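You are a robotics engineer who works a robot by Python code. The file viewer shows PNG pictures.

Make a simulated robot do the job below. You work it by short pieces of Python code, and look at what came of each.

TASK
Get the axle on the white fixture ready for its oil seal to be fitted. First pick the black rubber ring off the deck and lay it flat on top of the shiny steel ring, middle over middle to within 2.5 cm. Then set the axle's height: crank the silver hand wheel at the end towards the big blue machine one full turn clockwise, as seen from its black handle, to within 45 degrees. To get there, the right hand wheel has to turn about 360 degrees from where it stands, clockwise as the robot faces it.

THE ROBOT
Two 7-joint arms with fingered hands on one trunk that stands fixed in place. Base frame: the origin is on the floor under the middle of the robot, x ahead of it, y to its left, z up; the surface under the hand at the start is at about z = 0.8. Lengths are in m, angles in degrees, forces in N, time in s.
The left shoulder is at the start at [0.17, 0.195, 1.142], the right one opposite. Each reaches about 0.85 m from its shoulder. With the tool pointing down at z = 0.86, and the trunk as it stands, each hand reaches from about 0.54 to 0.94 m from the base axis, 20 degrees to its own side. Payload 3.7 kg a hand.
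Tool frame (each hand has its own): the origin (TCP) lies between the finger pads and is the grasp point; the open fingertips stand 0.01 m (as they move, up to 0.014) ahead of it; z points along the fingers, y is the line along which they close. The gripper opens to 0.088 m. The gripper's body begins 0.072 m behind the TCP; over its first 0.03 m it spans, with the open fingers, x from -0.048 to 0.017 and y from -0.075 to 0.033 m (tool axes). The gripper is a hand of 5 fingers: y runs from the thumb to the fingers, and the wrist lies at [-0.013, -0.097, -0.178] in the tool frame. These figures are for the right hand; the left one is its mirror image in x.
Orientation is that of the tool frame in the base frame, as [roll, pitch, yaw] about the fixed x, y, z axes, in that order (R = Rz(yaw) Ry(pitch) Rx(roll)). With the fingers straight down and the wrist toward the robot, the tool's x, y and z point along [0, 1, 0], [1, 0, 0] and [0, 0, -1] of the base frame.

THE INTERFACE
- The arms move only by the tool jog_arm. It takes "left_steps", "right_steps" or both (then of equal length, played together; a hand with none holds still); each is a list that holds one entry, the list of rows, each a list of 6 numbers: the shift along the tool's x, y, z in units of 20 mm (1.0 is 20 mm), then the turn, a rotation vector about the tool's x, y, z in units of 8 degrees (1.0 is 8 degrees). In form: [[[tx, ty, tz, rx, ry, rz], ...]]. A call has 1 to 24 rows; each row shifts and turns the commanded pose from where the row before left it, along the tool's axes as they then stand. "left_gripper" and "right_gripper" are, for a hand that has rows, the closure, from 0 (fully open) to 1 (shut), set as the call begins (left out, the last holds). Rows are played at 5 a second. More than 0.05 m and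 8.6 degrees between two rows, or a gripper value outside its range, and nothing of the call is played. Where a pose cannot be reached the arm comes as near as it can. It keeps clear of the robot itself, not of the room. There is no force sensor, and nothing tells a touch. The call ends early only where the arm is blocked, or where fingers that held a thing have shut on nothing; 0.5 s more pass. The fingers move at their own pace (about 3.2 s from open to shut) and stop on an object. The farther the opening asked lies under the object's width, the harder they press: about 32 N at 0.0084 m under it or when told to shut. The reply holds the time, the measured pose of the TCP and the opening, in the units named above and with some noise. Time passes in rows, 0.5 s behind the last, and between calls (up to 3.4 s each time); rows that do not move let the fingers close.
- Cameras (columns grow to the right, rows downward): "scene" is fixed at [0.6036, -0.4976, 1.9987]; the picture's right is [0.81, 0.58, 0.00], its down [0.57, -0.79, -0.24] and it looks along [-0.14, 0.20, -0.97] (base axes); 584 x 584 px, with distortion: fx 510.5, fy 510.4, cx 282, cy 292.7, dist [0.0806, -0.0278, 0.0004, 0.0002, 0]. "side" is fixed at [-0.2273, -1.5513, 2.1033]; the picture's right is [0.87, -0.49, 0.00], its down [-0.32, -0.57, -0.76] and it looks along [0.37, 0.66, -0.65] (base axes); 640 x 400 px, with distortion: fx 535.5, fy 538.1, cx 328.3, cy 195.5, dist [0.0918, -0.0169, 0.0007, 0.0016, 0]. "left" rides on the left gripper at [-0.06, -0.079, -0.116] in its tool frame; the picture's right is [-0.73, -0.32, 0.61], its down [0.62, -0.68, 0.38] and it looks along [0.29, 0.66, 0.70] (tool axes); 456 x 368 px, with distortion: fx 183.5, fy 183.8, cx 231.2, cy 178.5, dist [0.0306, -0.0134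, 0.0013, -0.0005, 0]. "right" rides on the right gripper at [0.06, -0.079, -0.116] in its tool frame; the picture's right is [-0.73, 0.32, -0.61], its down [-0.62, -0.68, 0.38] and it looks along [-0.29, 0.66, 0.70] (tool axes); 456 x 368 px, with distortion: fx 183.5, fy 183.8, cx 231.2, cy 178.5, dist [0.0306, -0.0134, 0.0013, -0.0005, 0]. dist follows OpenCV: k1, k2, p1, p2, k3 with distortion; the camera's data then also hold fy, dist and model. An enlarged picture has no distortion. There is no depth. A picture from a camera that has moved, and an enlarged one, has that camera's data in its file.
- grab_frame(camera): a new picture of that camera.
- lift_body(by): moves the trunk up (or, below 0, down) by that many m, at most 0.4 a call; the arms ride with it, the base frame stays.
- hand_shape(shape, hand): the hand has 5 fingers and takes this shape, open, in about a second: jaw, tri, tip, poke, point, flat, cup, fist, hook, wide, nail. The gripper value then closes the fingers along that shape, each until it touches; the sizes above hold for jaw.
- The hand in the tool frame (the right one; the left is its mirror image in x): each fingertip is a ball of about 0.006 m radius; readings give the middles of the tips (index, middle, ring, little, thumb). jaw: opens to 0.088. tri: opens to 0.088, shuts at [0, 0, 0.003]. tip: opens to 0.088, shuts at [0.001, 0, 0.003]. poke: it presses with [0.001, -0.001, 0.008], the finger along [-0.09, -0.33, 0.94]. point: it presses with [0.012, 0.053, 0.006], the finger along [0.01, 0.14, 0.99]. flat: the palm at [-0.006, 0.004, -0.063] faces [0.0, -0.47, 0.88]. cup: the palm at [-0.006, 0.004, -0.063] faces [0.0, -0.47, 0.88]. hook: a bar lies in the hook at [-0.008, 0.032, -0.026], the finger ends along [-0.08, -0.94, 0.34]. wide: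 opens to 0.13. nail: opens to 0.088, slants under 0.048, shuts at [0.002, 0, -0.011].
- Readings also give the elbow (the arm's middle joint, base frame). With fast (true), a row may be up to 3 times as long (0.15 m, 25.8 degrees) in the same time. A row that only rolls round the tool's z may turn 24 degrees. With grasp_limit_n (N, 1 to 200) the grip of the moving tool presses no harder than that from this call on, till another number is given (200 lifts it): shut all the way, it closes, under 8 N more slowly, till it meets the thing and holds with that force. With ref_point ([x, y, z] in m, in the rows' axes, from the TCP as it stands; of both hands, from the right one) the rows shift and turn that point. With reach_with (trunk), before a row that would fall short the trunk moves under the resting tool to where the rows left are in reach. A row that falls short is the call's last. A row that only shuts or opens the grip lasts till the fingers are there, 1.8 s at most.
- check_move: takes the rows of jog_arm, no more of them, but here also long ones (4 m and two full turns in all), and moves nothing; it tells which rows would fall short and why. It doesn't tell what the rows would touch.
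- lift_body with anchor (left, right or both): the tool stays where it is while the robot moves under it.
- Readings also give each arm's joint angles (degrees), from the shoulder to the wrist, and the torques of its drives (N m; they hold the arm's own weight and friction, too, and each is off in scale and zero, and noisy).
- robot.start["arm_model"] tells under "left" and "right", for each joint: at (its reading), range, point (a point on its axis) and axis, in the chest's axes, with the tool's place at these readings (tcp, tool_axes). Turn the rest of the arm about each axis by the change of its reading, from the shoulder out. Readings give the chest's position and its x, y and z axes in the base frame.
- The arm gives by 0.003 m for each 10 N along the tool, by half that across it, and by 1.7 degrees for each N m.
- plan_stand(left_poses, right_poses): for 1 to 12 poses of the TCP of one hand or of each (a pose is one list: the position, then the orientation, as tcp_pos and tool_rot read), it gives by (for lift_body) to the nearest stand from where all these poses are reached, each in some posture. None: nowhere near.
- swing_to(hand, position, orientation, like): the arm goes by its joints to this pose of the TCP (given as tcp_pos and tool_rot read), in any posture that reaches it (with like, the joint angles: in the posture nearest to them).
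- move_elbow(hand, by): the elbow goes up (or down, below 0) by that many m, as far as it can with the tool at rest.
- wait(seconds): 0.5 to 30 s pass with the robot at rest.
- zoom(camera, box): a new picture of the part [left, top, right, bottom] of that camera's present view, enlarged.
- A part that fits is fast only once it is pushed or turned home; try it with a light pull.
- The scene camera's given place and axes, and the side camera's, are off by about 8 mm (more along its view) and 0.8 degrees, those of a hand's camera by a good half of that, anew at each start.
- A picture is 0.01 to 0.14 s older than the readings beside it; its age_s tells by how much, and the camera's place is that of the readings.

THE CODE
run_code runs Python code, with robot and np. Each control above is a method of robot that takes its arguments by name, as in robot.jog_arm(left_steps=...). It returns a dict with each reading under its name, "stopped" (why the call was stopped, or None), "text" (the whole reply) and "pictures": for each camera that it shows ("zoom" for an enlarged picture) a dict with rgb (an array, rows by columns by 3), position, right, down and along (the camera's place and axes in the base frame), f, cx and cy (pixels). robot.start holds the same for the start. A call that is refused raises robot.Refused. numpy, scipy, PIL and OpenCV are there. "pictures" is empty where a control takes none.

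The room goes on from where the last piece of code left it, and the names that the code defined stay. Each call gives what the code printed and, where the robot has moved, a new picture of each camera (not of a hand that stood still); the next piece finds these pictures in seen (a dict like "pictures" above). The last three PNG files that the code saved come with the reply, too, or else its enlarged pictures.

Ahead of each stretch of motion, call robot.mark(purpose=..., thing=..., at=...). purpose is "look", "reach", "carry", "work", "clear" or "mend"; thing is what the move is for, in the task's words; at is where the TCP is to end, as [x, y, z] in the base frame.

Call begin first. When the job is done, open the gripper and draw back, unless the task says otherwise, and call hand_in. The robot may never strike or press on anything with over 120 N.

Request:
begin()

```text
The code runs in /workdir/runs/start0.
time_s: 0.0
left_tcp_pos: [0.6198, -0.0192, 1.2032]
left_tool_rot: [-179.9, 0.0, 90.1]
left_grip_width: 0.0876
left_shape: jaw
left_fingertips: [[-0.0048, 0.0487, 0.0011], [0.0089, 0.0494, 0.0028], [0.0228, 0.0501, 0.0006], [0.0364, 0.0486, -0.016], [-0.0001, -0.0511, 0.0014]]
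left_joint angles: [123.1, 13.6, -57.8, 96.2, 63.1, -115.2, 68.7]
left_joint torques: [16.29, 2.7, 6.12, -1.53, -0.48, 0.18, 0.13]
left_elbow: [0.4937, 0.2456, 1.2083]
right_tcp_pos: [0.3401, -0.4099, 1.1257]
right_tool_rot: [179.9, 0.0, 90.0]
right_grip_width: 0.0877
right_shape: jaw
right_fingertips: [[0.0051, 0.0493, 0.0025], [-0.0091, 0.0499, 0.0026], [-0.0222, 0.0499, -0.0003], [-0.0362, 0.0477, -0.0152], [-0.0004, -0.0498, 0.0015]]
right_joint angles: [-3.4, 63.8, 92.1, 137.6, 101.6, -115.2, 23.8]
right_joint torques: [0.76, 12.51, 2.07, -0.77, -0.16, 0.32, 0.11]
right_elbow: [0.1128, -0.5061, 1.0346]
trunk travel left (down, up): [-0.165, 0.251]
chest position: [0.1517, -0.0008, 1.1497]
chest axes: [[0.9143, 0.0002, -0.405], [-0.0002, 1.0, 0.0], [0.405, 0.0001, 0.9143]]
at 0 s; pictures: scene, right, left, side
```

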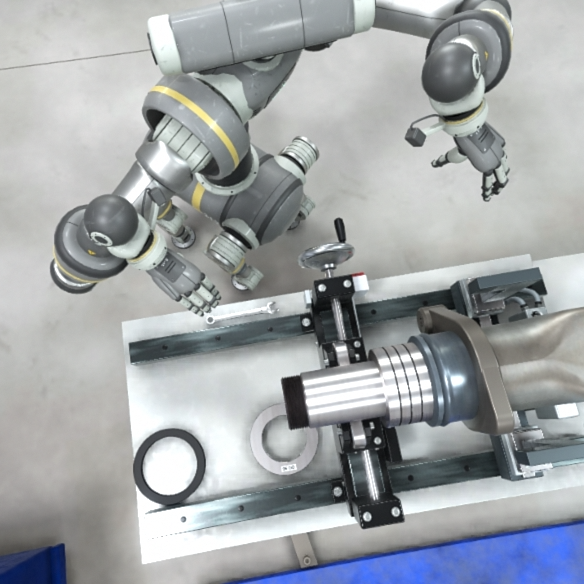

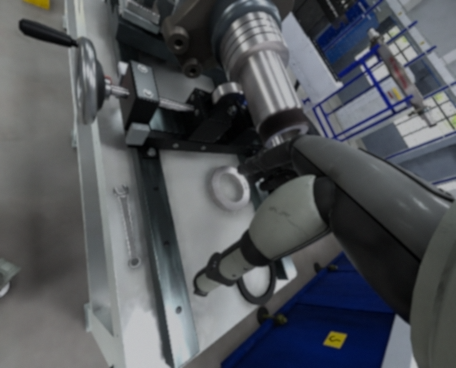

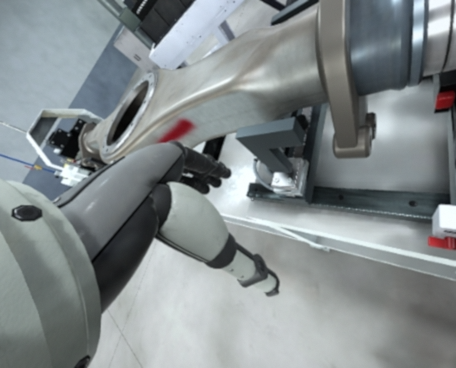

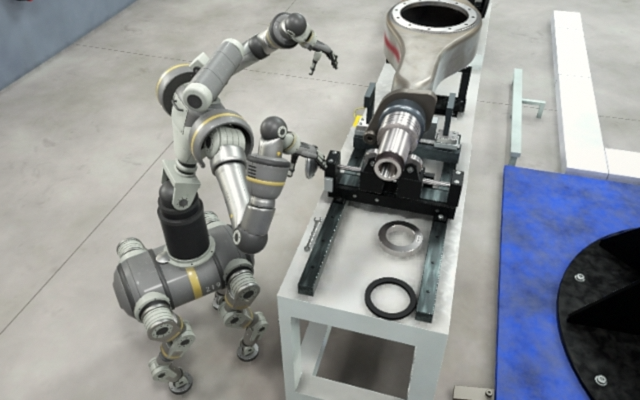

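```python
print(robot.start.keys())
print(robot.start["arm_model"])
for k,v in robot.start["pictures"].items():
    print(k,{a:b for a,b in v.items() if a!='rgb'})
z1=robot.zoom(camera="scene",box=[120,380,340,540])
z2=robot.zoom(camera="scene",box=[280,200,400,320])
z3=robot.zoom(camera="side",box=[280,120,480,340])
print(z1['text'])
print({a:b for a,b in z1['pictures']['zoom'].items() if a!='rgb'})
```

```text
dict_keys(['stopped', 'text', 'time_s', 'left_tcp_pos', 'left_tool_rot', 'left_grip_width', 'left_shape', 'left_fingertips', 'left_joint angles', 'left_joint torques', 'left_elbow', 'right_tcp_pos', 'right_tool_rot', 'right_grip_width', 'right_shape', 'right_fingertips', 'right_joint angles', 'right_joint torques', 'right_elbow', 'trunk travel left (down, up)', 'chest position', 'chest axes', 'pictures', 'arm_model'])
{'left': {'at': [123.09, 13.59, -57.83, 96.22, 63.08, -115.17, 68.73], 'range': [[-66.0, 170.0], [-23.0, 147.0], [-147.0, 147.0], [2.0, 144.0], [-164.0, 164.0], [-115.0, 115.0], [-172.0, 172.0]], 'point': [[0.02, 0.125, 0.0], [0.02, 0.195, 0.0], [0.1013, 0.2185, 0.053], [0.2873, 0.2485, 0.1933], [0.2904, 0.1699, 0.2594], [0.2462, -0.0063, 0.3626], [0.2942, -0.0063, 0.3358]], 'axis': [[0.0, -1.0, 0.0], [-0.546, 0.0, 0.8378], [-0.8144, -0.2349, -0.5307], [0.5669, -0.5175, -0.6409], [0.2116, 0.8434, -0.4939], [-0.4532, -0.363, -0.8141], [-0.8737, -0.0001, 0.4864]], 'slides': [False, False, False, False, False, False, False], 'tcp': [0.4068, -0.0188, 0.2393], 'tool_axes': [[-0.0002, 1.0, -0.0001], [0.9143, 0.0002, 0.405], [0.405, 0.0, -0.9143]]}, 'right': {'at': [-3.42, 63.81, 92.05, 137.59, 101.61, -115.17, 23.79], 'range': [[-66.0, 170.0], [-23.0, 147.0], [-147.0, 147.0], [2.0, 144.0], [-164.0, 164.0], [-115.0, 115.0], [-172.0, 172.0]], 'point': [[0.02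, -0.125, 0.0], [0.02, -0.195, 0.0], [0.0174, -0.2846, -0.044], [0.0118, -0.5069, -0.1197], [0.0147, -0.4989, -0.0173], [0.0213, -0.4227, 0.1771], [0.0693, -0.4226, 0.1503]], 'axis': [[0.0, -1.0, 0.0], [-0.9982, 0.0, 0.0596], [-0.0263, -0.8973, -0.4406], [-0.9995, 0.0158, 0.0274], [0.0313, 0.365, 0.9305], [0.1965, -0.915, 0.3524], [0.8737, 0.0003, -0.4865]], 'slides': [False, False, False, False, False, False, False], 'tcp': [0.1818, -0.41, 0.0537], 'tool_axes': [[-0.0003, 1.0, 0.0], [0.9143, 0.0003, 0.4049], [0.4049, 0.0001, -0.9143]]}}
scene {'position': array([ 0.6036, -0.4976,  1.9987]), 'right': array([0.8116, 0.5842, 0.    ]), 'down': array([ 0.5669, -0.7876, -0.2415]), 'along': array([-0.1411,  0.196 , -0.9704]), 'f': 510.5, 'cx': 282.0, 'cy': 292.7, 'fy': 510.4, 'dist': array([ 0.0806, -0.0278,  0.0004,  0.0002,  0.    ]), 'model': 'radial', 'age_s': 0.097}
right {'position': array([ 0.2618, -0.3506,  1.2425]), 'right': array([ 0.3229, -0.726 ,  0.6071]), 'down': array([-0.6808, -0.6238, -0.3839]), 'along': array([ 0.6575, -0.2893, -0.6957]), 'f': 183.5, 'cx': 231.2, 'cy': 178.5, 'fy': 183.8, 'dist': array([ 0.0306, -0.0134,  0.0013, -0.0005,  0.    ]), 'model': 'radial', 'age_s': 0.046}
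left {'position': array([ 0.5422, -0.0807,  1.3195]), 'right': array([-0.322 , -0.7265, -0.6069]), 'down': array([-0.6825,  0.6224, -0.383 ]), 'along': array([ 0.6561,  0.291 , -0.6964]), 'f': 183.5, 'cx': 231.2, 'cy': 178.5, 'fy': 183.8, 'dist': array([ 0.0306, -0.0134,  0.0013, -0.0005,  0.    ]), 'model': 'radial', 'age_s': 0.04}
side {'position': array([-0.2273, -1.5513,  2.1033]), 'right': array([ 0.8711, -0.4912,  0.    ]), 'down': array([-0.3188, -0.5654, -0.7607]), 'along': array([ 0.3737,  0.6627, -0.6491]), 'f': 535.5, 'cx': 328.3, 'cy': 195.5, 'fy': 538.1, 'dist': array([ 0.0918, -0.0169,  0.0007,  0.0016,  0.    ]), 'model': 'radial', 'age_s': 0.069}
2.68 times; it has an f, cx and cy of its own
{'position': array([ 0.6036, -0.4976,  1.9987]), 'right': array([0.8116, 0.5842, 0.    ]), 'down': array([ 0.5669, -0.7876, -0.2415]), 'along': array([-0.1411,  0.196 , -0.9704]), 'f': 1366.2, 'cx': 429.2, 'cy': -148.9, 'age_s': 0.097}
at 0 s; pictures: 002_zoom.png, 003_zoom.png, 004_zoom.png
```

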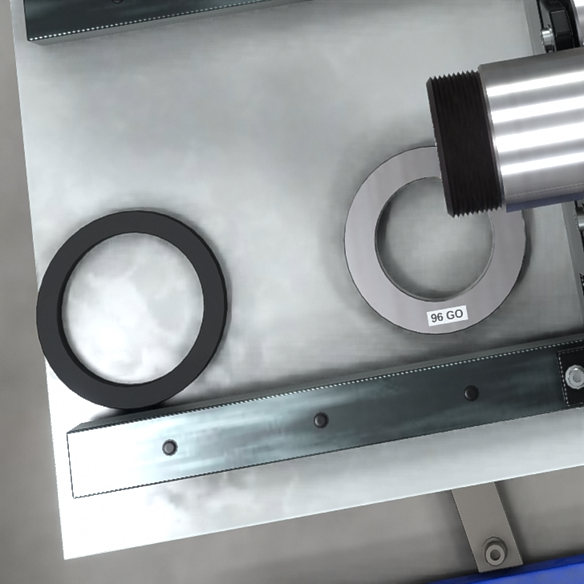

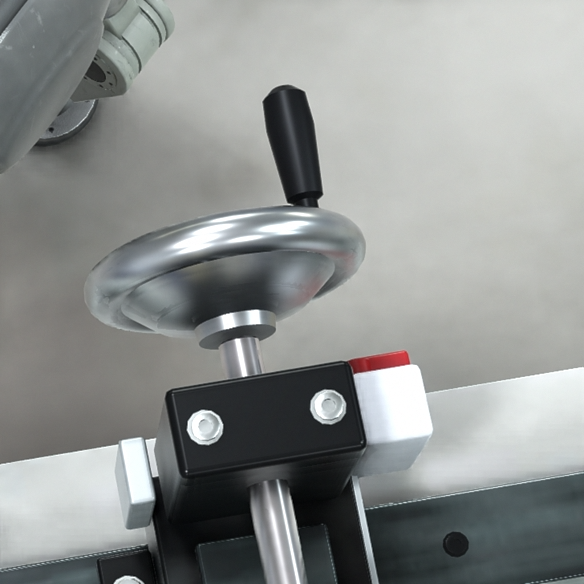

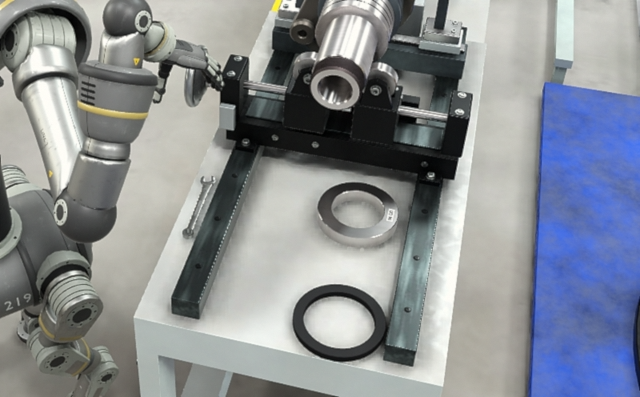

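```python
import cv2
from PIL import Image, ImageDraw
from scipy.spatial.transform import Rotation as Rot
np.set_printoptions(precision=4,suppress=True,linewidth=160)
def ray(c,u,v):
    if 'dist' in c:
        K=np.array([[c['f'],0,c['cx']],[0,c.get('fy',c['f']),c['cy']],[0,0,1]])
        x,y=cv2.undistortPoints(np.array([[[u,v]]],float),K,np.array(c['dist']))[0,0]
    else:
        x=(u-c['cx'])/c['f'];y=(v-c['cy'])/c.get('fy',c['f'])
    d=np.array(c['along'])+x*np.array(c['right'])+y*np.array(c['down'])
    return np.array(c['position']),d/np.linalg.norm(d)
def onz(c,u,v,z):
    o,d=ray(c,u,v);return o+d*(z-o[2])/d[2]
def proj(c,P):
    P=np.atleast_2d(P)-np.array(c['position'])
    X=np.stack([P@c['right'],P@c['down'],P@c['along']],1)
    K=np.array([[c['f'],0,c['cx']],[0,c.get('fy',c['f']),c['cy']],[0,0,1]])
    return cv2.projectPoints(X,np.zeros(3),np.zeros(3),K,np.array(c.get('dist',np.zeros(5))))[0][:,0]
def tri(*obs):
    A=np.zeros((3,3));b=np.zeros(3);R=[]
    for c,u,v in obs:
        o,d=ray(c,u,v);M=np.eye(3)-np.outer(d,d);A+=M;b+=M@o;R.append((o,M))
    p=np.linalg.solve(A,b)
    return p,[round(float(np.linalg.norm(M@(p-o))),4) for o,M in R]
def Z(cam,box):
    return robot.zoom(camera=cam,box=box)['pictures']['zoom']
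S0=robot.start['pictures']
zs_r=z1['pictures']['zoom'];zs_w=z2['pictures']['zoom'];zd=z3['pictures']['zoom']
zd_r=Z('side',[330,210,470,330])
zd_w=Z('side',[280,130,400,205])
zr_w=Z('right',[10,0,190,150])
```

```text
at 0 s; pictures: 005_zoom.png, 006_zoom.png, 007_zoom.png
```

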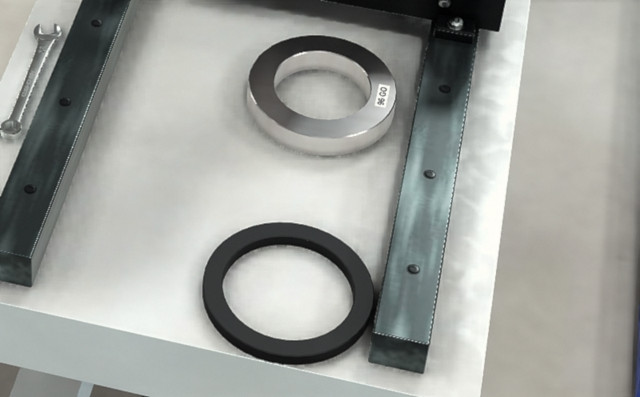

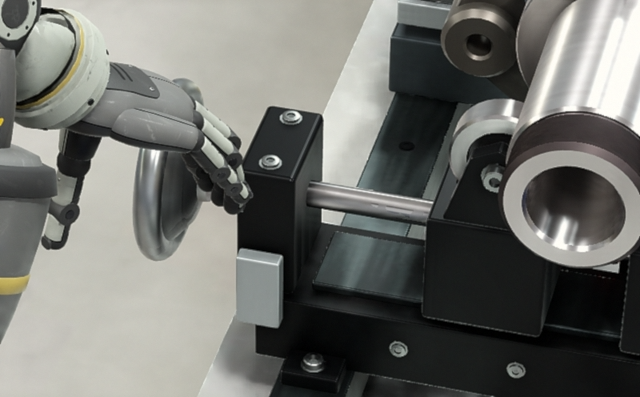

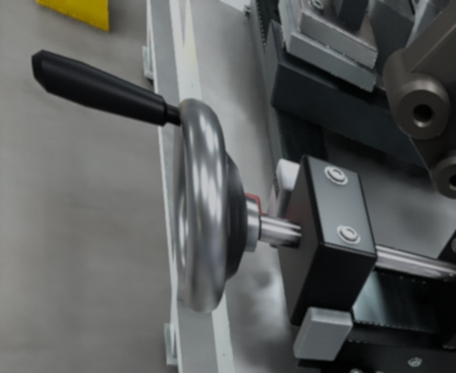

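```python
print('bolt1',tri((zs_w,204,426),(zd_w,269,162)),tri((zs_w,204,426),(zr_w,348,234)),tri((zs_w,204,426),(zd_w,269,162),(zr_w,348,234)))
print('bolt2',tri((zs_w,328,406),(zd_w,290,118)),tri((zs_w,328,406),(zr_w,337,175)),tri((zs_w,328,406),(zd_w,290,118),(zr_w,337,175)))
for a,b in [((170,448),(413,269)),((321,421),(430,174)),((472,394),(444,89)),((447,316),(382,96))]:
    print(tri((zs_r,*a),(zd_r,*b)))
print('corner',tri((zs_r,64,558),(zd,443,388)))
print('handle tip',tri((zs_w,284,88),(zr_w,35,66)))
print('handle base',tri((zs_w,305,197),(zr_w,165,111)))
a=Z('scene',[120,415,220,515]);zs_b=a
zs_s=Z('scene',[235,385,335,485])
zr_r=Z('right',[180,140,330,320])
```

```text
bolt1 (array([ 0.518 , -0.2367,  0.9755]), [0.0038, 0.0038]) (array([ 0.5178, -0.2449,  0.9978]), [0.005, 0.005]) (array([ 0.5186, -0.2444,  0.9878]), [0.0073, 0.0072, 0.007])
bolt2 (array([ 0.5559, -0.1982,  0.9736]), [0.004, 0.004]) (array([ 0.5552, -0.2081,  0.9985]), [0.0052, 0.0052]) (array([ 0.5559, -0.2074,  0.9883]), [0.0077, 0.0084, 0.0077])
(array([ 0.5526, -0.7809,  0.824 ]), [0.0009, 0.0009])
(array([ 0.6387, -0.6947,  0.823 ]), [0.0013, 0.0013])
(array([ 0.7254, -0.6072,  0.8199]), [0.0009, 0.0009])
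(array([ 0.6756, -0.5716,  0.8035]), [0.0015, 0.0015])
corner (array([ 0.5325, -0.9091,  0.7757]), [0.0015, 0.0015])
handle tip (array([ 0.461 , -0.0979,  0.9924]), [0.0041, 0.0041])
handle base (array([ 0.4962, -0.135 ,  0.9938]), [0.0045, 0.0045])
at 0 s; pictures: 008_zoom.png, 009_zoom.png, 010_zoom.png
```

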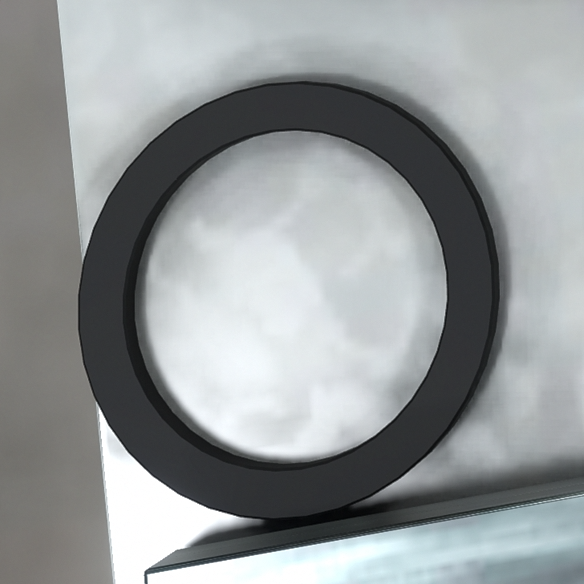

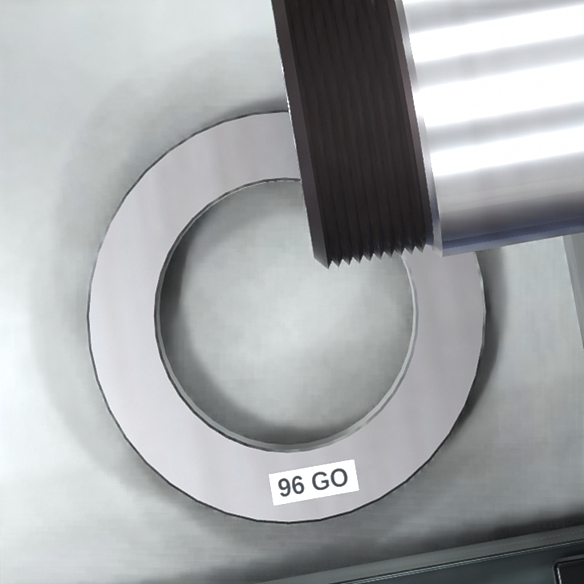

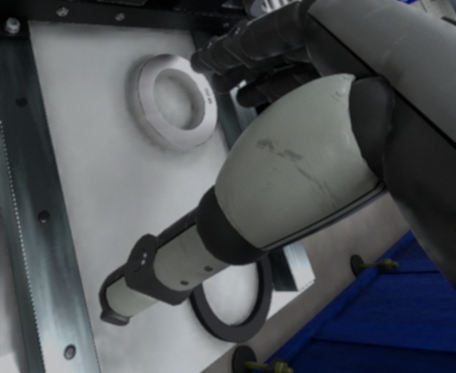

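```python
def Rm(rpy): return Rot.from_euler('xyz',rpy,degrees=True).as_matrix()
def tips(r,h):
    return np.array(r[h+'_tcp_pos'])+np.array(r[h+'_fingertips'])@Rm(r[h+'_tool_rot']).T
def show(c,pts,name,r=4,scale=1,col=(255,0,0)):
    im=Image.fromarray(c['rgb']).convert('RGB')
    if scale!=1: im=im.resize((int(im.width*scale),int(im.height*scale)),Image.BICUBIC)
    d=ImageDraw.Draw(im)
    if pts is not None:
        for u,v in (proj(c,pts)+0.5)*scale-0.5:
            d.ellipse([u-r,v-r,u+r,v+r],outline=col)
    im.save(name)
st=robot.start
zs_rh=Z('scene',[150,235,245,330]);show(zs_rh,tips(st,'right'),'a.png')
zs_lh=Z('scene',[420,120,515,215]);show(zs_lh,tips(st,'left'),'b.png')
zd_lh=Z('side',[270,20,370,83]);show(zd_lh,tips(st,'left'),'c.png')
print(proj(zs_rh,tips(st,'right')),proj(zs_lh,tips(st,'left')),proj(zd_lh,tips(st,'left')),proj(zd_w,tips(st,'right')),proj(zr_r,tips(st,'right')),sep='\n')
```

```text
[[391.0035 413.7348]
 [362.2924 454.4613]
 [332.5411 489.0238]
 [287.3593 513.828 ]
 [107.7112 233.2008]]
[[376.492  526.5747]
 [402.0112 492.3284]
 [433.2596 451.7643]
 [478.3857 384.0103]
 [ 69.9788 316.8698]]
[[427.109  287.0851]
 [415.9325 279.7065]
 [404.7504 265.9343]
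 [390.684  229.8619]
 [266.3258 325.4438]]
[[212.7682 172.3794]
 [225.713  185.3297]
 [236.8952 193.4908]
 [245.4895 186.7304]
 [ 61.371  229.0642]]
[[195.7592  65.2002]
 [216.8386  83.0512]
 [239.4653  97.432 ]
 [281.413  107.7913]
 [115.608  286.536 ]]
at 0 s; pictures: a.png, b.png, c.png
```

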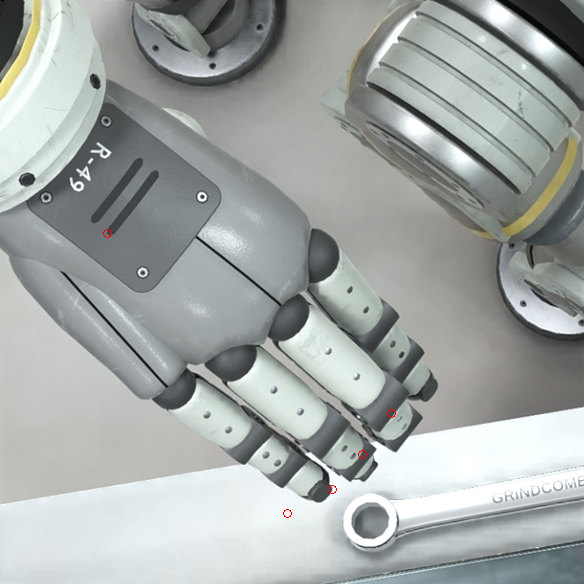

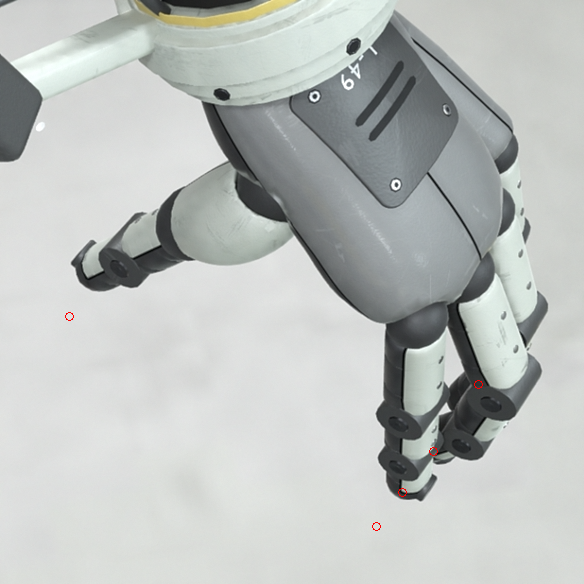

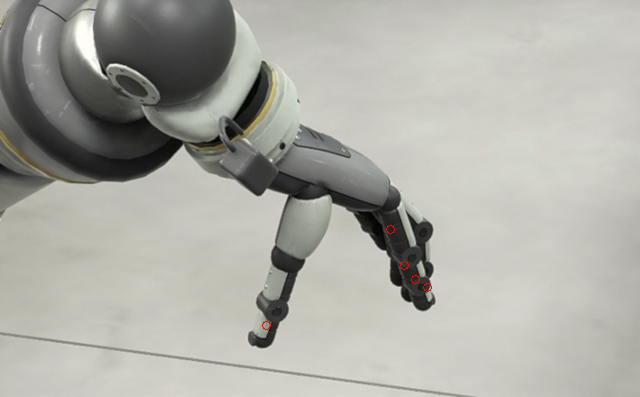

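```python
zd_rh=Z('side',[280,140,360,190]);show(zd_rh,tips(st,'right'),'a.png')
print(proj(zd_rh,tips(st,'right')))
zs_n=Z('scene',[115,230,335,450]);show(zs_n,None,'b.png',scale=2)
zr_n=Z('right',[90,130,290,368]);show(zr_n,tips(st,'right'),'c.png',scale=2)
```

```text
[[317.8773 179.332 ]
 [337.3158 198.7788]
 [354.1077 211.0339]
 [367.0133 200.8822]
 [ 90.5316 264.4528]]
at 0 s; pictures: a.png, b.png, c.png
```

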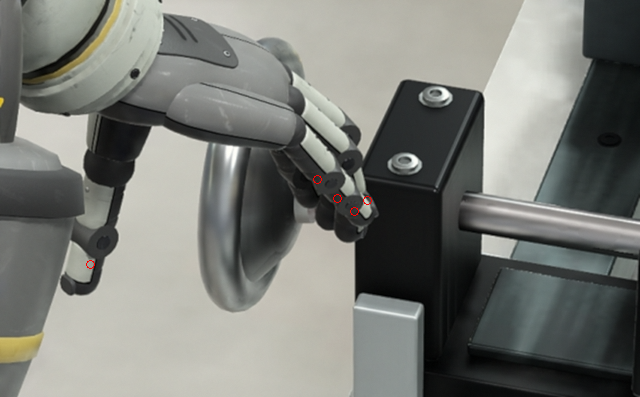

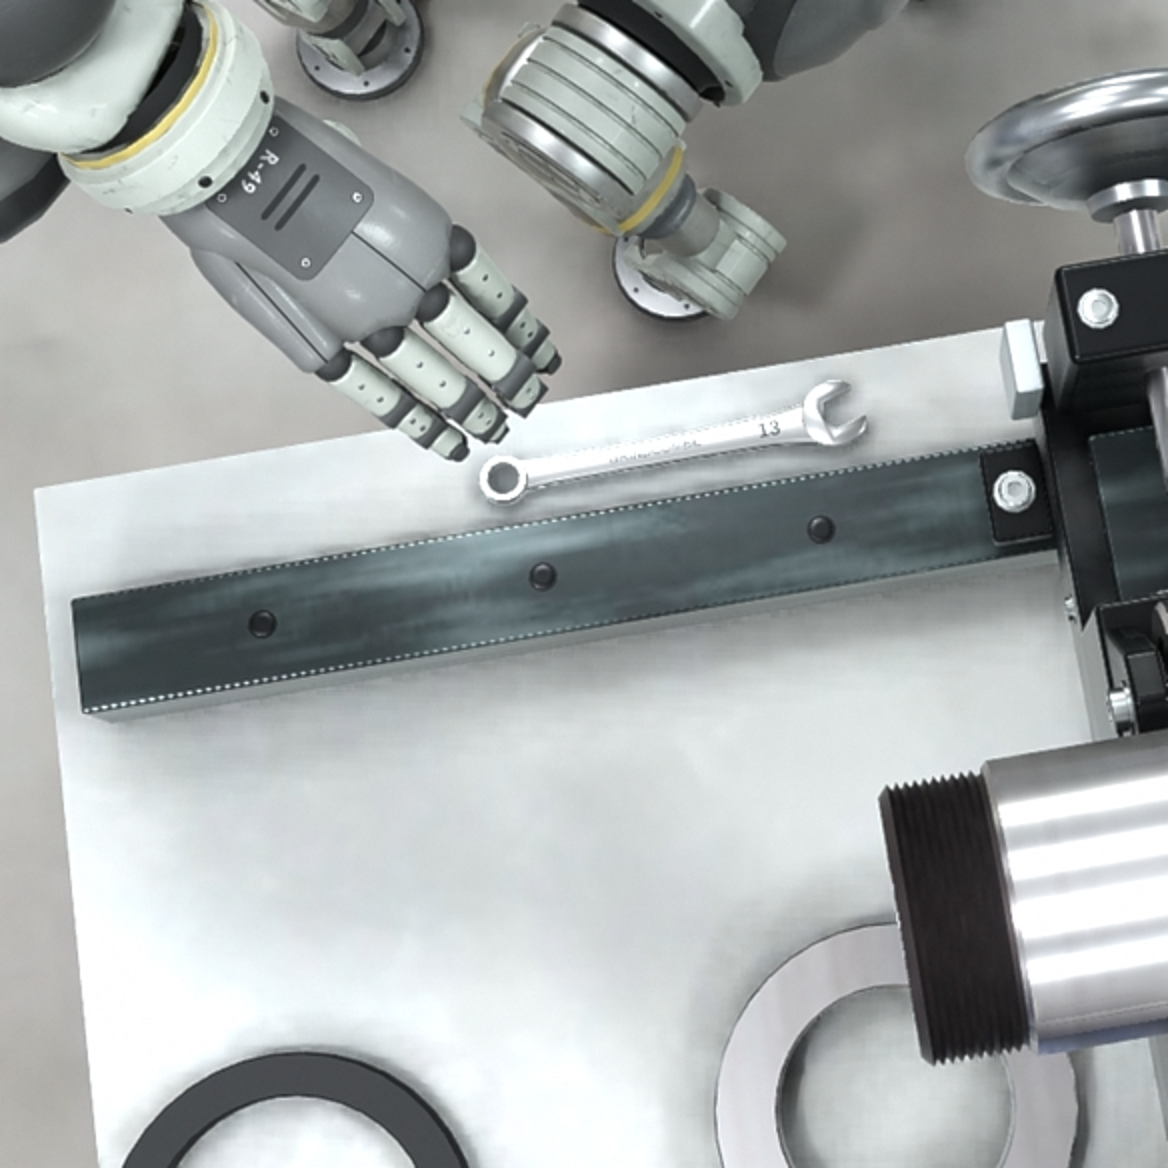

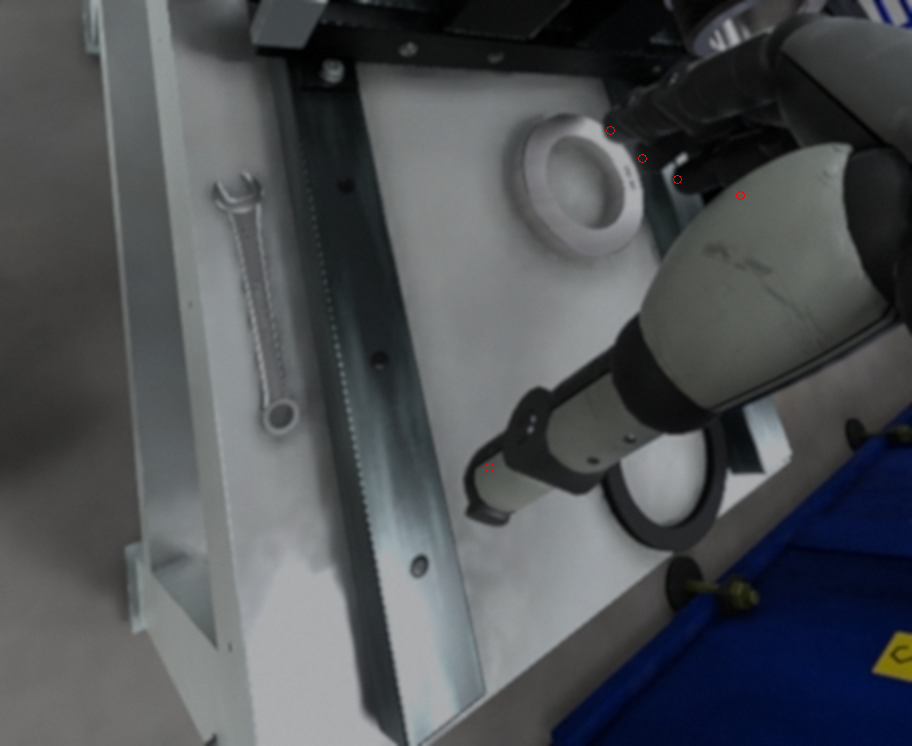

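```python
from scipy.optimize import least_squares
def corr(c,x):
    A=np.stack([c['right'],c['down'],c['along']],1)
    A2=A@Rot.from_rotvec(x[3:6]).as_matrix()
    d=dict(c);d['position']=np.array(c['position'])+A@x[:3]
    d['right'],d['down'],d['along']=A2.T
    return d
h=lambda u,v:((u+.5)/2-.5,(v+.5)/2-.5)
OBS={
'h1':[('scene',zs_n,h(262,623)),('right',zr_n,h(419,566)),('side',zd_r,(29,189))],
'h2':[('scene',zs_n,h(542,576)),('right',zr_n,h(379,359)),('side',zd_r,(65,102))],
'h3':[('scene',zs_n,h(821,529)),('right',zr_n,h(346,185)),('side',zd_r,(97,22))],
'g1':[('scene',zs_r,(170,448)),('side',zd_r,(413,269))],
'g2':[('scene',zs_r,(321,421)),('side',zd_r,(430,174))],
'g3':[('scene',zs_r,(472,394)),('side',zd_r,(444,89))],
'cb':[('scene',zs_n,h(1013,490)),('right',zr_n,h(332,70)),('side',zd_w,(313,360))],
'wr':[('scene',zs_n,h(503,479)),('right',zr_n,h(281,415)),('side',zd_r,(11,127))],
'lab':[('scene',zs_r,(447,316)),('right',zr_n,h(629,177)),('side',zd_r,(382,96))],
'cf':[('scene',zs_r,(64,558)),('right',zr_n,h(791,457)),('side',zd,(443,388))],
'cn':[('scene',zs_n,h(34,490)),('side',zd,(134,318))],
'b1':[('scene',zs_w,(204,426)),('side',zd_rh,(403,161)),('right',zr_w,(348,234))],
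'b2':[('scene',zs_w,(328,406)),('side',zd_rh,(435,95)),('right',zr_w,(337,175))],
'ht':[('scene',zs_w,(284,90)),('right',zr_w,(37,66))],
'hb':[('scene',zs_w,(305,195)),('right',zr_w,(163,111))],
}
TR=tips(st,'right');TL=tips(st,'left')
KN=[('scene',zs_rh,(424,388),TR[0]),('scene',zs_rh,(318,488),TR[3]),('scene',zs_rh,(362,466),TR[2]),
('scene',zs_lh,(405,487),TL[0]),('scene',zs_lh,(98,277),TL[4]),
('side',zd_lh,(262,338),TL[4]),('side',zd_lh,(423,300),TL[0]),('side',zd_rh,(82,281),TR[4]),('side',zd_rh,(362,217),TR[3])]
LEVEL=[['h1','h2','h3','g1','g2','g3'],['cf','cn'],['b1','b2'],['ht','hb']]
CN=['scene','side','right']
def BA(verbose=True):
    names=list(OBS)
    p0=np.concatenate([np.zeros(6*len(CN))]+[tri(*[(c,*uv) for n,c,uv in OBS[k]])[0] for k in names])
    def res(p):
        X={n:p[6*i:6*i+6] for i,n in enumerate(CN)}
        P={k:p[6*len(CN)+3*i:6*len(CN)+3*i+3] for i,k in enumerate(names)}
        r=[]
        for n in CN:
            s=1 if n in('scene','side') else .55
            r+=list(X[n][:3]/(s*np.array([.006,.006,.01])))+list(X[n][3:]/(s*np.radians(.6)))
        for k in names:
            for n,c,uv in OBS[k]:
                sg={'scene':.0006,'side':.0006,'right':.002,'left':.002}[n]
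                r+=list((proj(corr(c,X[n]),P[k])[0]-uv)/c['f']/sg)
        for n,c,uv,Pk in KN:
            d=np.linalg.norm(Pk-c['position'])
            r+=list((proj(corr(c,X[n]),Pk)[0]-uv)/c['f']*d/.002)
        for g in LEVEL:
            z=np.array([P[k][2] for k in g]);r+=list((z-z.mean())/.0007)
        return np.array(r)
    s=least_squares(res,p0,loss='soft_l1',f_scale=2)
    p=s.x;cov=np.linalg.inv(s.jac.T@s.jac);sd=np.sqrt(np.diag(cov))
    X={n:p[6*i:6*i+6] for i,n in enumerate(CN)}
    P={k:p[6*len(CN)+3*i:6*len(CN)+3*i+3] for i,k in enumerate(names)}
    if verbose:
        print('cost',s.cost,len(s.fun)-len(p))
        for n in CN: print(n,X[n][:3],np.degrees(X[n][3:]))
        for i,k in enumerate(names): print(k,P[k],sd[6*len(CN)+3*i:6*len(CN)+3*i+3])
    return X,P
X,P=BA()
for a,b in[('h1','h2'),('h2','h3'),('g1','g2'),('g2','g3'),('h1','g1'),('h3','g3'),('b1','b2'),('ht','hb'),('cn','cf')]:
    d=P[b]-P[a];print(a,b,np.linalg.norm(d),np.degrees(np.arctan2(d[1],d[0])))
```

```text
cost 11.701721973597962 63
scene [-0.0038  0.0022  0.0016] [-0.4051 -0.2659  0.3405]
side [-0.     -0.0031 -0.0036] [ 0.1121  0.0742 -0.0789]
right [-0.0006  0.0023  0.0021] [-0.1379  0.0916  0.0627]
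h1 [ 0.2914 -0.5344  0.8442] [0.0015 0.0017 0.0024]
h2 [ 0.3769 -0.4492  0.8441] [0.0014 0.0015 0.0024]
h3 [ 0.4621 -0.3641  0.8444] [0.0013 0.0015 0.0024]
g1 [ 0.5485 -0.7895  0.8443] [0.0018 0.0022 0.0024]
g2 [ 0.6334 -0.7046  0.8443] [0.0018 0.0019 0.0024]
g3 [ 0.7185 -0.6191  0.844 ] [0.0018 0.0018 0.0024]
cb [ 0.5201 -0.3056  0.8608] [0.0013 0.0015 0.0025]
wr [ 0.3294 -0.4229  0.8079] [0.0014 0.0016 0.0027]
lab [ 0.6697 -0.5838  0.8258] [0.0017 0.0017 0.0028]
cf [ 0.5284 -0.916   0.798 ] [0.0021 0.0026 0.0029]
cn [ 0.1595 -0.5482  0.7981] [0.0019 0.002  0.0028]
b1 [ 0.5157 -0.2532  0.996 ] [0.001  0.0013 0.002 ]
b2 [ 0.553  -0.2167  0.9962] [0.001  0.0013 0.002 ]
ht [ 0.4593 -0.1095  0.9935] [0.0011 0.0015 0.0022]
hb [ 0.4933 -0.1444  0.9932] [0.001  0.0015 0.0021]
h1 h2 0.12073617809137932 44.89935758235282
h2 h3 0.12045254684089185 44.98689412346606
g1 g2 0.12001940784718519 44.99545803950198
g2 g3 0.1206363324197593 45.11875968376917
h1 g1 0.36213501419408456 -44.768655852560585
h3 g3 0.3616532922035445 -44.85277838478328
b1 b2 0.05216781478975832 44.369956935052556
ht hb 0.04872471370275053 -45.77972068145504
cn cf 0.5208331407473028 -44.917086442100405
at 0 s; pictures: none, as the robot has not moved
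```

```python
U=np.array([1,1,0])/2**.5; W=np.array([1,-1,0])/2**.5; ZZ=np.array([0,0,1.])
def F(p): p=np.array(p);return np.stack([p@U,p@W,p@ZZ],-1)
def B(u,w,z): return u*U+w*W+z*ZZ
for k in P: print(k,F(P[k]))
cs=lambda c:corr(c,X['scene']);cd=lambda c:corr(c,X['side']);cr=lambda c:corr(c,X['right'])
def fitc(pts):
    pts=np.array(pts)[:,:2];A=np.c_[2*pts,np.ones(len(pts))];s=np.linalg.lstsq(A,(pts**2).sum(1),rcond=None)[0]
    return s[:2],np.sqrt(s[2]+s[0]**2+s[1]**2)
for z in (0.81,0.815,0.82):
    print('black z',z)
    print(' scene out',fitc([F(onz(cs(zs_b),*p,z)) for p in [(79,310),(300,83),(492,290),(290,518),(140,150),(440,445)]]),' in',fitc([F(onz(cs(zs_b),*p,z)) for p in [(123,310),(295,130),(448,295),(285,470)]]))
    print(' side out',fitc([F(onz(cd(zd_r),*p,z)) for p in [(203,283),(288,222),(374,290),(290,356)]]),' in',fitc([F(onz(cd(zd_r),*p,z)) for p in [(222,285),(288,236),(355,288),(290,340)]]))
for z in (0.82,0.825,0.83):
    print('steel z',z)
    print(' scene out',fitc([F(onz(cs(zs_s),*p,z)) for p in [(88,315),(280,111),(486,315),(288,522),(145,172),(148,463)]]),' in',fitc([F(onz(cs(zs_s),*p,z)) for p in [(156,315),(285,178),(418,315),(288,451)]]))
    print(' side out',fitc([F(onz(cd(zd_r),*p,z)) for p in [(247,85),(320,35),(397,90),(322,138)]]))
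zd_a=Z('side',[340,100,460,200]);show(zd_a,None,'a.png',scale=1.5)
zs_a=Z('scene',[270,320,450,500]);show(zs_a,None,'b.png',scale=1.5)
zd_b=Z('side',[355,265,445,330]);show(zd_b,None,'c.png',scale=1.5)
```

```text
h1 [-0.1719  0.584   0.8442]
h2 [-0.0511  0.5842  0.8441]
h3 [0.0693 0.5842 0.8444]
g1 [-0.1704  0.9461  0.8443]
g2 [-0.0504  0.9461  0.8443]
g3 [0.0703 0.9458 0.844 ]
cb [0.1517 0.5838 0.8608]
wr [-0.0661  0.5319  0.8079]
lab [0.0607 0.8864 0.8258]
cf [-0.2741  1.0213  0.798 ]
cn [-0.2748  0.5005  0.7981]
b1 [0.1856 0.5437 0.996 ]
b2 [0.2378 0.5442 0.9962]
ht [0.2474 0.4022 0.9935]
hb [0.2467 0.4509 0.9932]
black z 0.81
 scene out (array([-0.1968,  0.839 ]), np.float64(0.07818444319682147))  in (array([-0.197 ,  0.8391]), np.float64(0.060902240485404345))
 side out (array([-0.1921,  0.8384]), np.float64(0.07816551679216815))  in (array([-0.192 ,  0.8385]), np.float64(0.06077503211465725))
black z 0.815
 scene out (array([-0.1957,  0.8387]), np.float64(0.07785499188789043))  in (array([-0.1959,  0.8388]), np.float64(0.060645612414340855))
 side out (array([-0.1962,  0.8388]), np.float64(0.07786440683517903))  in (array([-0.1961,  0.8389]), np.float64(0.06054091395031961))
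black z 0.82
 scene out (array([-0.1946,  0.8385]), np.float64(0.07752554057895651))  in (array([-0.1947,  0.8386]), np.float64(0.06038898434327093))
 side out (array([-0.2003,  0.8391]), np.float64(0.07756329687818476))  in (array([-0.2003,  0.8392]), np.float64(0.0603067957859765))
steel z 0.82
 scene out (array([0.0611, 0.8251]), np.float64(0.07513488047716994))  in (array([0.0611, 0.8251]), np.float64(0.04968479607868964))
 side out (array([0.0664, 0.824 ]), np.float64(0.0757216566428002))
steel z 0.825
 scene out (array([0.0611, 0.8249]), np.float64(0.07481558847952628))  in (array([0.0611, 0.8249]), np.float64(0.04947365635647268))
 side out (array([0.0613, 0.8244]), np.float64(0.07542769615255936))
steel z 0.83
 scene out (array([0.0612, 0.8248]), np.float64(0.07449629648188712))  in (array([0.0612, 0.8247]), np.float64(0.04926251663426399))
 side out (array([0.0561, 0.8249]), np.float64(0.0751337356623208))
at 0 s; pictures: a.png, b.png, c.png
```

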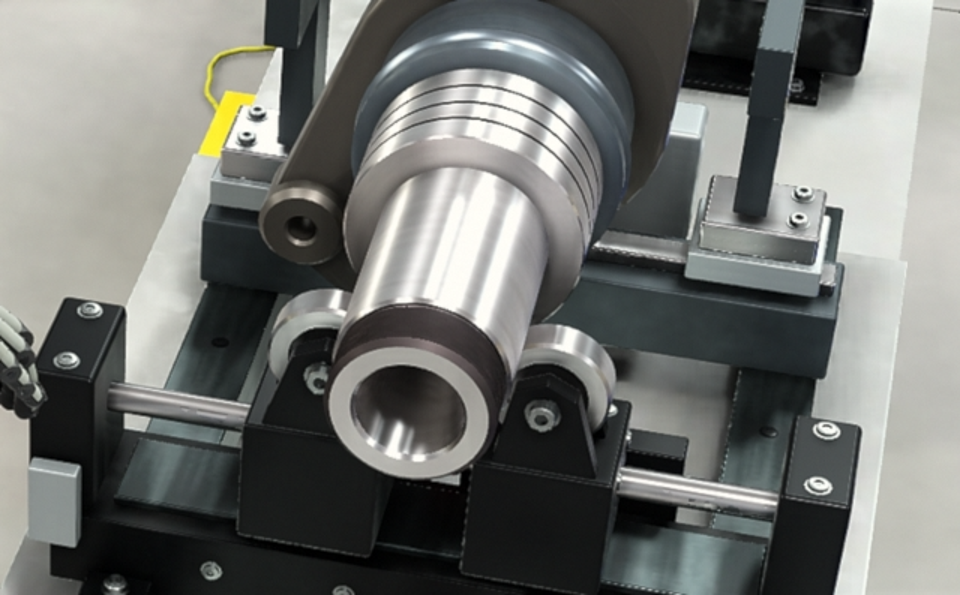

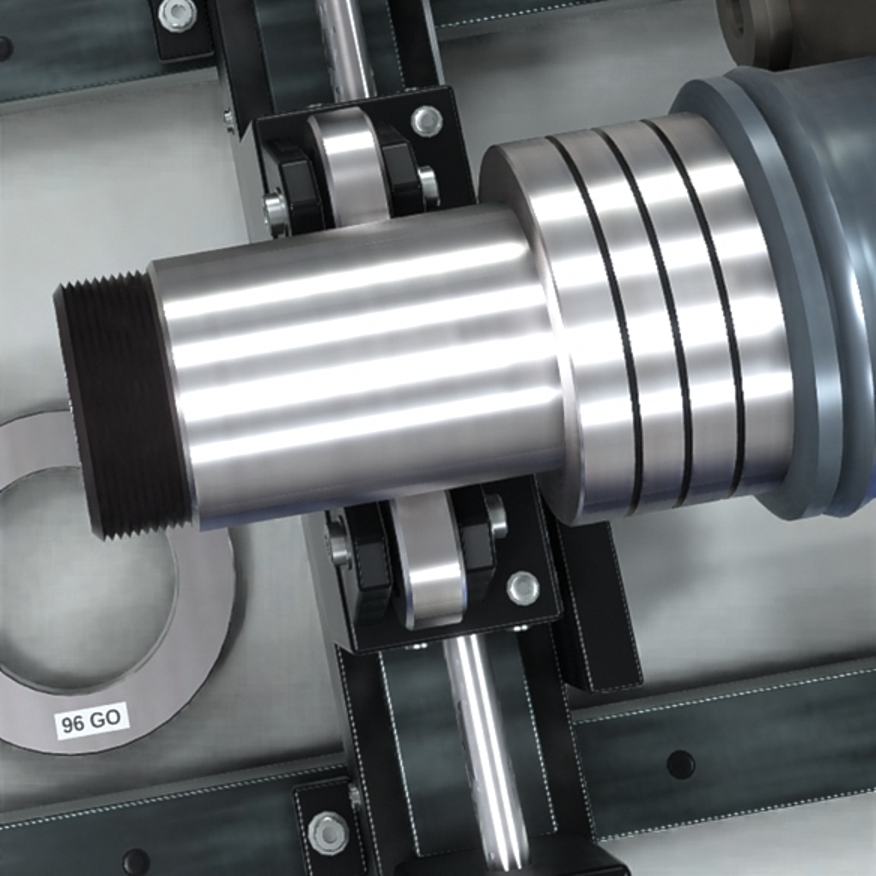

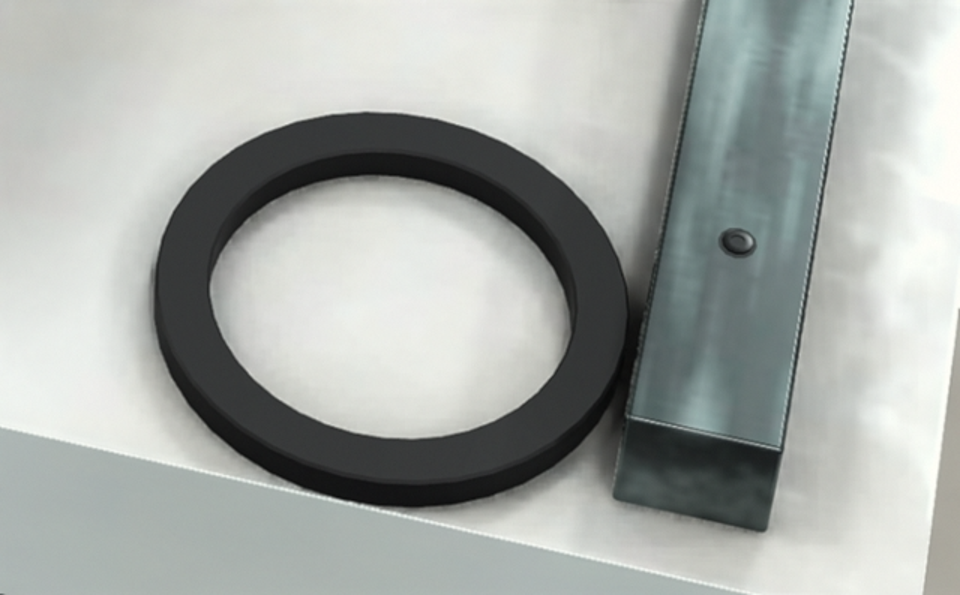

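```python
g=lambda u,v:((u+.5)/1.5-.5,(v+.5)/1.5-.5)
p,e=tri((cd(zd_a),*g(408,412)),(cs(zs_a),*g(73,410)));print('axle end',F(p),e)
def onw(c,u,v,w):
    o,d=ray(c,u,v);return o+d*(w-o@W)/(d@W)
def onu(c,u,v,uu):
    o,d=ray(c,u,v);return o+d*(uu-o@U)/(d@U)
print('shaft side',F(onu(cd(zd_rh),480,213,0.2117)),F(onu(cd(zd_rh),630,234,0.2117)),F(onu(cd(zd_a),*g(700,494),0.2117)))
print('shaft right',F(onu(cr(zr_w),280,231,0.2117)),F(onu(cr(zr_w),420,266,0.2117)))
print('shaft scene',F(onz(cs(zs_w),241,357,0.955)),F(onz(cs(zs_w),277,540,0.955)),F(onz(cs(zs_a),*g(485,750),0.955)))
AM=st['arm_model']
def fk(hand,q,chest=None,allpts=False):
    m=AM[hand];R=np.eye(3);t=np.zeros(3);pts=[];axs=[]
    for i in range(7):
        a=np.array(m['axis'][i]);a=a/np.linalg.norm(a);p=np.array(m['point'][i])
        pts.append(R@p+t);axs.append(R@a)
        Ri=Rot.from_rotvec(a*np.radians(q[i]-m['at'][i])).as_matrix()
        t=t+R@(p-Ri@p);R=R@Ri
    tcp=R@np.array(m['tcp'])+t;Rt=R@np.array(m['tool_axes']).T
    cp,ca=chest if chest is not None else CH
    if allpts: return cp+ca@tcp,ca@Rt,np.array([cp+ca@p for p in pts]),np.array([ca@a for a in axs])
    return cp+ca@tcp,ca@Rt
def chest(r): return np.array(r['chest position']),np.array(r['chest axes']).T
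CH=chest(st)
print(fk('right',st['right_joint angles'],allpts=True))
def Rdown(az): return Rm([180,0,90+az])
CMD={'right':(np.array([0.34,-0.41,1.1257]),Rdown(0)),'left':(np.array([0.62,-0.0195,1.2032]),Rdown(0))}
def rows_from(pose,poses):
    p,R=pose;rows=[]
    for p2,R2 in poses:
        rows.append([float(x) for x in np.r_[R.T@(p2-p)/0.02,np.degrees(Rot.from_matrix(R.T@R2).as_rotvec())/8]]);p,R=p2,R2
    return rows
CB=B(-0.196,0.8388,0.8);CS=B(0.0612,0.8247,0.825);RM=0.0692
for az in (0,-10,-20):
    d=np.array([np.cos(np.radians(az)),np.sin(np.radians(az)),0]);R=Rdown(az)
    ps=[(CB-RM*d+ZZ*0.07,R),(CB-RM*d+ZZ*0.013,R),(CB-RM*d+ZZ*0.07,R),(CS-RM*d+ZZ*0.05,R),(CS-RM*d+ZZ*0.013,R)]
    r=robot.check_move(right_steps=[rows_from(CMD['right'],ps)]);print(az,r['text'])
print(r.keys())
```

```text
axle end [0.0742 0.7586 1.0842] [0.0008, 0.0008]
shaft side [0.2117 0.5722 0.9542] [0.2117 0.6405 0.9567] [0.2117 0.9119 0.9553]
shaft right [0.2117 0.5126 0.9574] [0.2117 0.6198 0.9553]
shaft scene [0.212  0.5061 0.955 ] [0.212  0.5883 0.955 ] [0.2128 0.9107 0.955 ]
(array([ 0.3396, -0.4109,  1.1253]), array([[ 0.0003,  0.9999,  0.0006],
       [ 1.    , -0.0002, -0.0002],
       [-0.0002,  0.0006, -0.9999]]), array([[ 0.17  , -0.1258,  1.1416],
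       [ 0.17  , -0.1958,  1.1416],
       [ 0.1499, -0.2854,  1.1024],
       [ 0.1141, -0.5077,  1.0354],
       [ 0.1581, -0.4997,  1.1279],
       [ 0.2427, -0.4235,  1.3031],
       [ 0.2758, -0.4234,  1.2592]]), array([[ 0.0002, -1.    ,  0.    ],
       [-0.8887, -0.0002,  0.4585],
       [-0.2022, -0.8973, -0.3924],
       [-0.9032,  0.016 ,  0.4288],
       [ 0.4046,  0.3651,  0.8385],
       [ 0.3218, -0.915 ,  0.2432],
       [ 0.6024, -0.0003, -0.7982]]))
0 every row is in reach
right fingertips at the last pose, as now bent (base frame): [[0.606, -0.535, 0.836], [0.607, -0.549, 0.835], [0.607, -0.563, 0.838], [0.605, -0.576, 0.854], [0.507, -0.54, 0.837]]
-10 every row is in reach
right fingertips at the last pose, as now bent (base frame): [[0.607, -0.531, 0.836], [0.606, -0.545, 0.835], [0.603, -0.559, 0.838], [0.599, -0.572, 0.854], [0.509, -0.519, 0.837]]
-20 every row is in reach
right fingertips at the last pose, as now bent (base frame): [[0.609, -0.528, 0.836], [0.605, -0.542, 0.835], [0.6, -0.555, 0.838], [0.594, -0.566, 0.854], [0.514, -0.499, 0.837]]
dict_keys(['stopped', 'text', 'every row is in reach', 'right fingertips at the last pose, as now bent (base frame)', 'pictures'])
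at 0 s; pictures: scene, side
```

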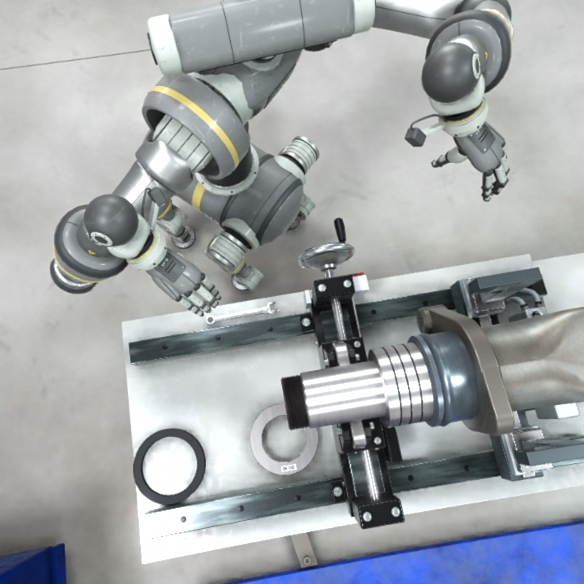

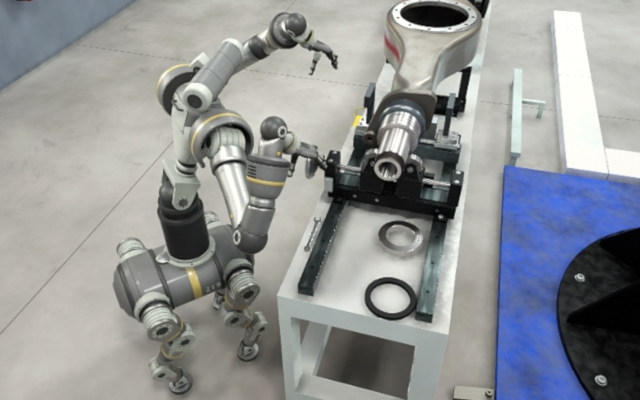

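```python
from scipy.spatial.transform import Slerp
from math import comb
def bez(ctrl,n,R0,R1,ease=True,rend=1.0):
    ctrl=np.array(ctrl);k=len(ctrl)-1;t=np.linspace(0,1,400)
    C=sum(comb(k,i)*(t**i*(1-t)**(k-i))[:,None]*ctrl[i] for i in range(k+1))
    s=np.r_[0,np.cumsum(np.linalg.norm(np.diff(C,axis=0),axis=1))];s/=s[-1]
    x=np.arange(1,n+1)/n
    if ease: x=0.3*x+0.7*(3*x**2-2*x**3)
    sl=Slerp([0,1],Rot.from_matrix([R0,R1]))
    return [(np.array([np.interp(a,s,C[:,j]) for j in range(3)]),sl(min(1,a/rend)).as_matrix()) for a in x]
LAST=st
def report(r,hand):
    p,R=CMD[hand]
    print('t',r['time_s'],'stopped',r['stopped'],'| tcp',r[hand+'_tcp_pos'],'F',F(r[hand+'_tcp_pos']),'rot',r[hand+'_tool_rot'],'w',r[hand+'_grip_width'])
    print(' err',np.array(r[hand+'_tcp_pos'])-p,np.degrees(Rot.from_matrix(R.T@Rm(r[hand+'_tool_rot'])).as_rotvec()))
    print(' q',r[hand+'_joint angles'],'tq',r[hand+'_joint torques'],'elbow',r[hand+'_elbow'],'chest',r['chest position'])
    print(' tips',r[hand+'_fingertips'])
def go(hand,poses,grip=None,**kw):
    global LAST
    a={hand+'_steps':[rows_from(CMD[hand],poses)]}
    if grip is not None:a[hand+'_gripper']=grip
    r=robot.jog_arm(**a,**kw);CMD[hand]=poses[-1];LAST=r;report(r,hand);return r
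R0=Rdown(0);XD=np.array([1.,0,0])
G=CB-RM*XD+ZZ*0.0135
robot.mark(purpose='reach',thing='black rubber ring',at=[float(x) for x in G])
r=robot.hand_shape(shape='tri',hand='right');print(r['right_fingertips'],r['right_grip_width'])
p0=CMD['right'][0];pre=G+ZZ*0.035
r=go('right',bez([p0,pre+ZZ*0.16,pre],15,R0,R0),grip=0.54)
print(r['text'])
```

```text
[[0.007, 0.0482, 0.0012], [-0.0073, 0.0496, 0.0029], [-0.0212, -0.0062, -0.0416], [-0.0307, -0.0072, -0.0461], [-0.0004, -0.0498, 0.0015]] 0.0863
t 4.3 stopped None | tcp [0.3847, -0.7332, 0.848] F [-0.2464  0.7905  0.848 ] rot [179.9, 0.0, 90.1] w 0.0404
 err [-0.0006 -0.0015 -0.0005] [-0.1     0.0001 -0.1   ]
 q [-13.4, 61.7, 55.7, 64.0, 92.1, -68.7, -52.5] tq [0.53, 15.9, 5.56, 3.44, 0.36, 0.26, 0.08] elbow [0.102, -0.4988, 1.0251] chest [0.1502, -0.001, 1.1511]
 tips [[0.0077, 0.0262, 0.0025], [-0.0066, 0.0265, 0.0027], [-0.0214, -0.0061, -0.0467], [-0.0295, -0.0064, -0.052], [0.0002, -0.0273, 0.0022]]
time_s: 4.3
left_tcp_pos: [0.6199, -0.0193, 1.2032]
left_tool_rot: [-179.9, 0.0, 90.1]
left_grip_width: 0.0876
left_shape: jaw
left_fingertips: [[-0.0048, 0.0487, 0.0011], [0.0089, 0.0494, 0.0028], [0.0228, 0.0501, 0.0006], [0.0364, 0.0486, -0.016], [-0.0001, -0.0511, 0.0014]]
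left_joint angles: [122.9, 13.6, -57.9, 96.2, 63.0, -115.1, 68.7]
left_joint torques: [16.52, 2.11, 5.74, -1.86, -0.48, 0.15, 0.14]
left_elbow: [0.4902, 0.2485, 1.2105]
right_tcp_pos: [0.3847, -0.7332, 0.848]
right_tool_rot: [179.9, 0.0, 90.1]
right_grip_width: 0.0404
right_shape: tri
right_fingertips: [[0.0077, 0.0262, 0.0025], [-0.0066, 0.0265, 0.0027], [-0.0214, -0.0061, -0.0467], [-0.0295, -0.0064, -0.052], [0.0002, -0.0273, 0.0022]]
right_joint angles: [-13.4, 61.7, 55.7, 64.0, 92.1, -68.7, -52.5]
right_joint torques: [0.53, 15.9, 5.56, 3.44, 0.36, 0.26, 0.08]
right_elbow: [0.102, -0.4988, 1.0251]
right joints allow a turn about the tool's z of: [190.0, -30.0]
trunk travel left (down, up): [-0.165, 0.251]
chest position: [0.1502, -0.001, 1.1511]
chest axes: [[0.9152, 0.0, -0.4031], [0.0, 1.0, 0.0001], [0.4031, -0.0001, 0.9152]]
at 4 s; pictures: scene, right, side
```

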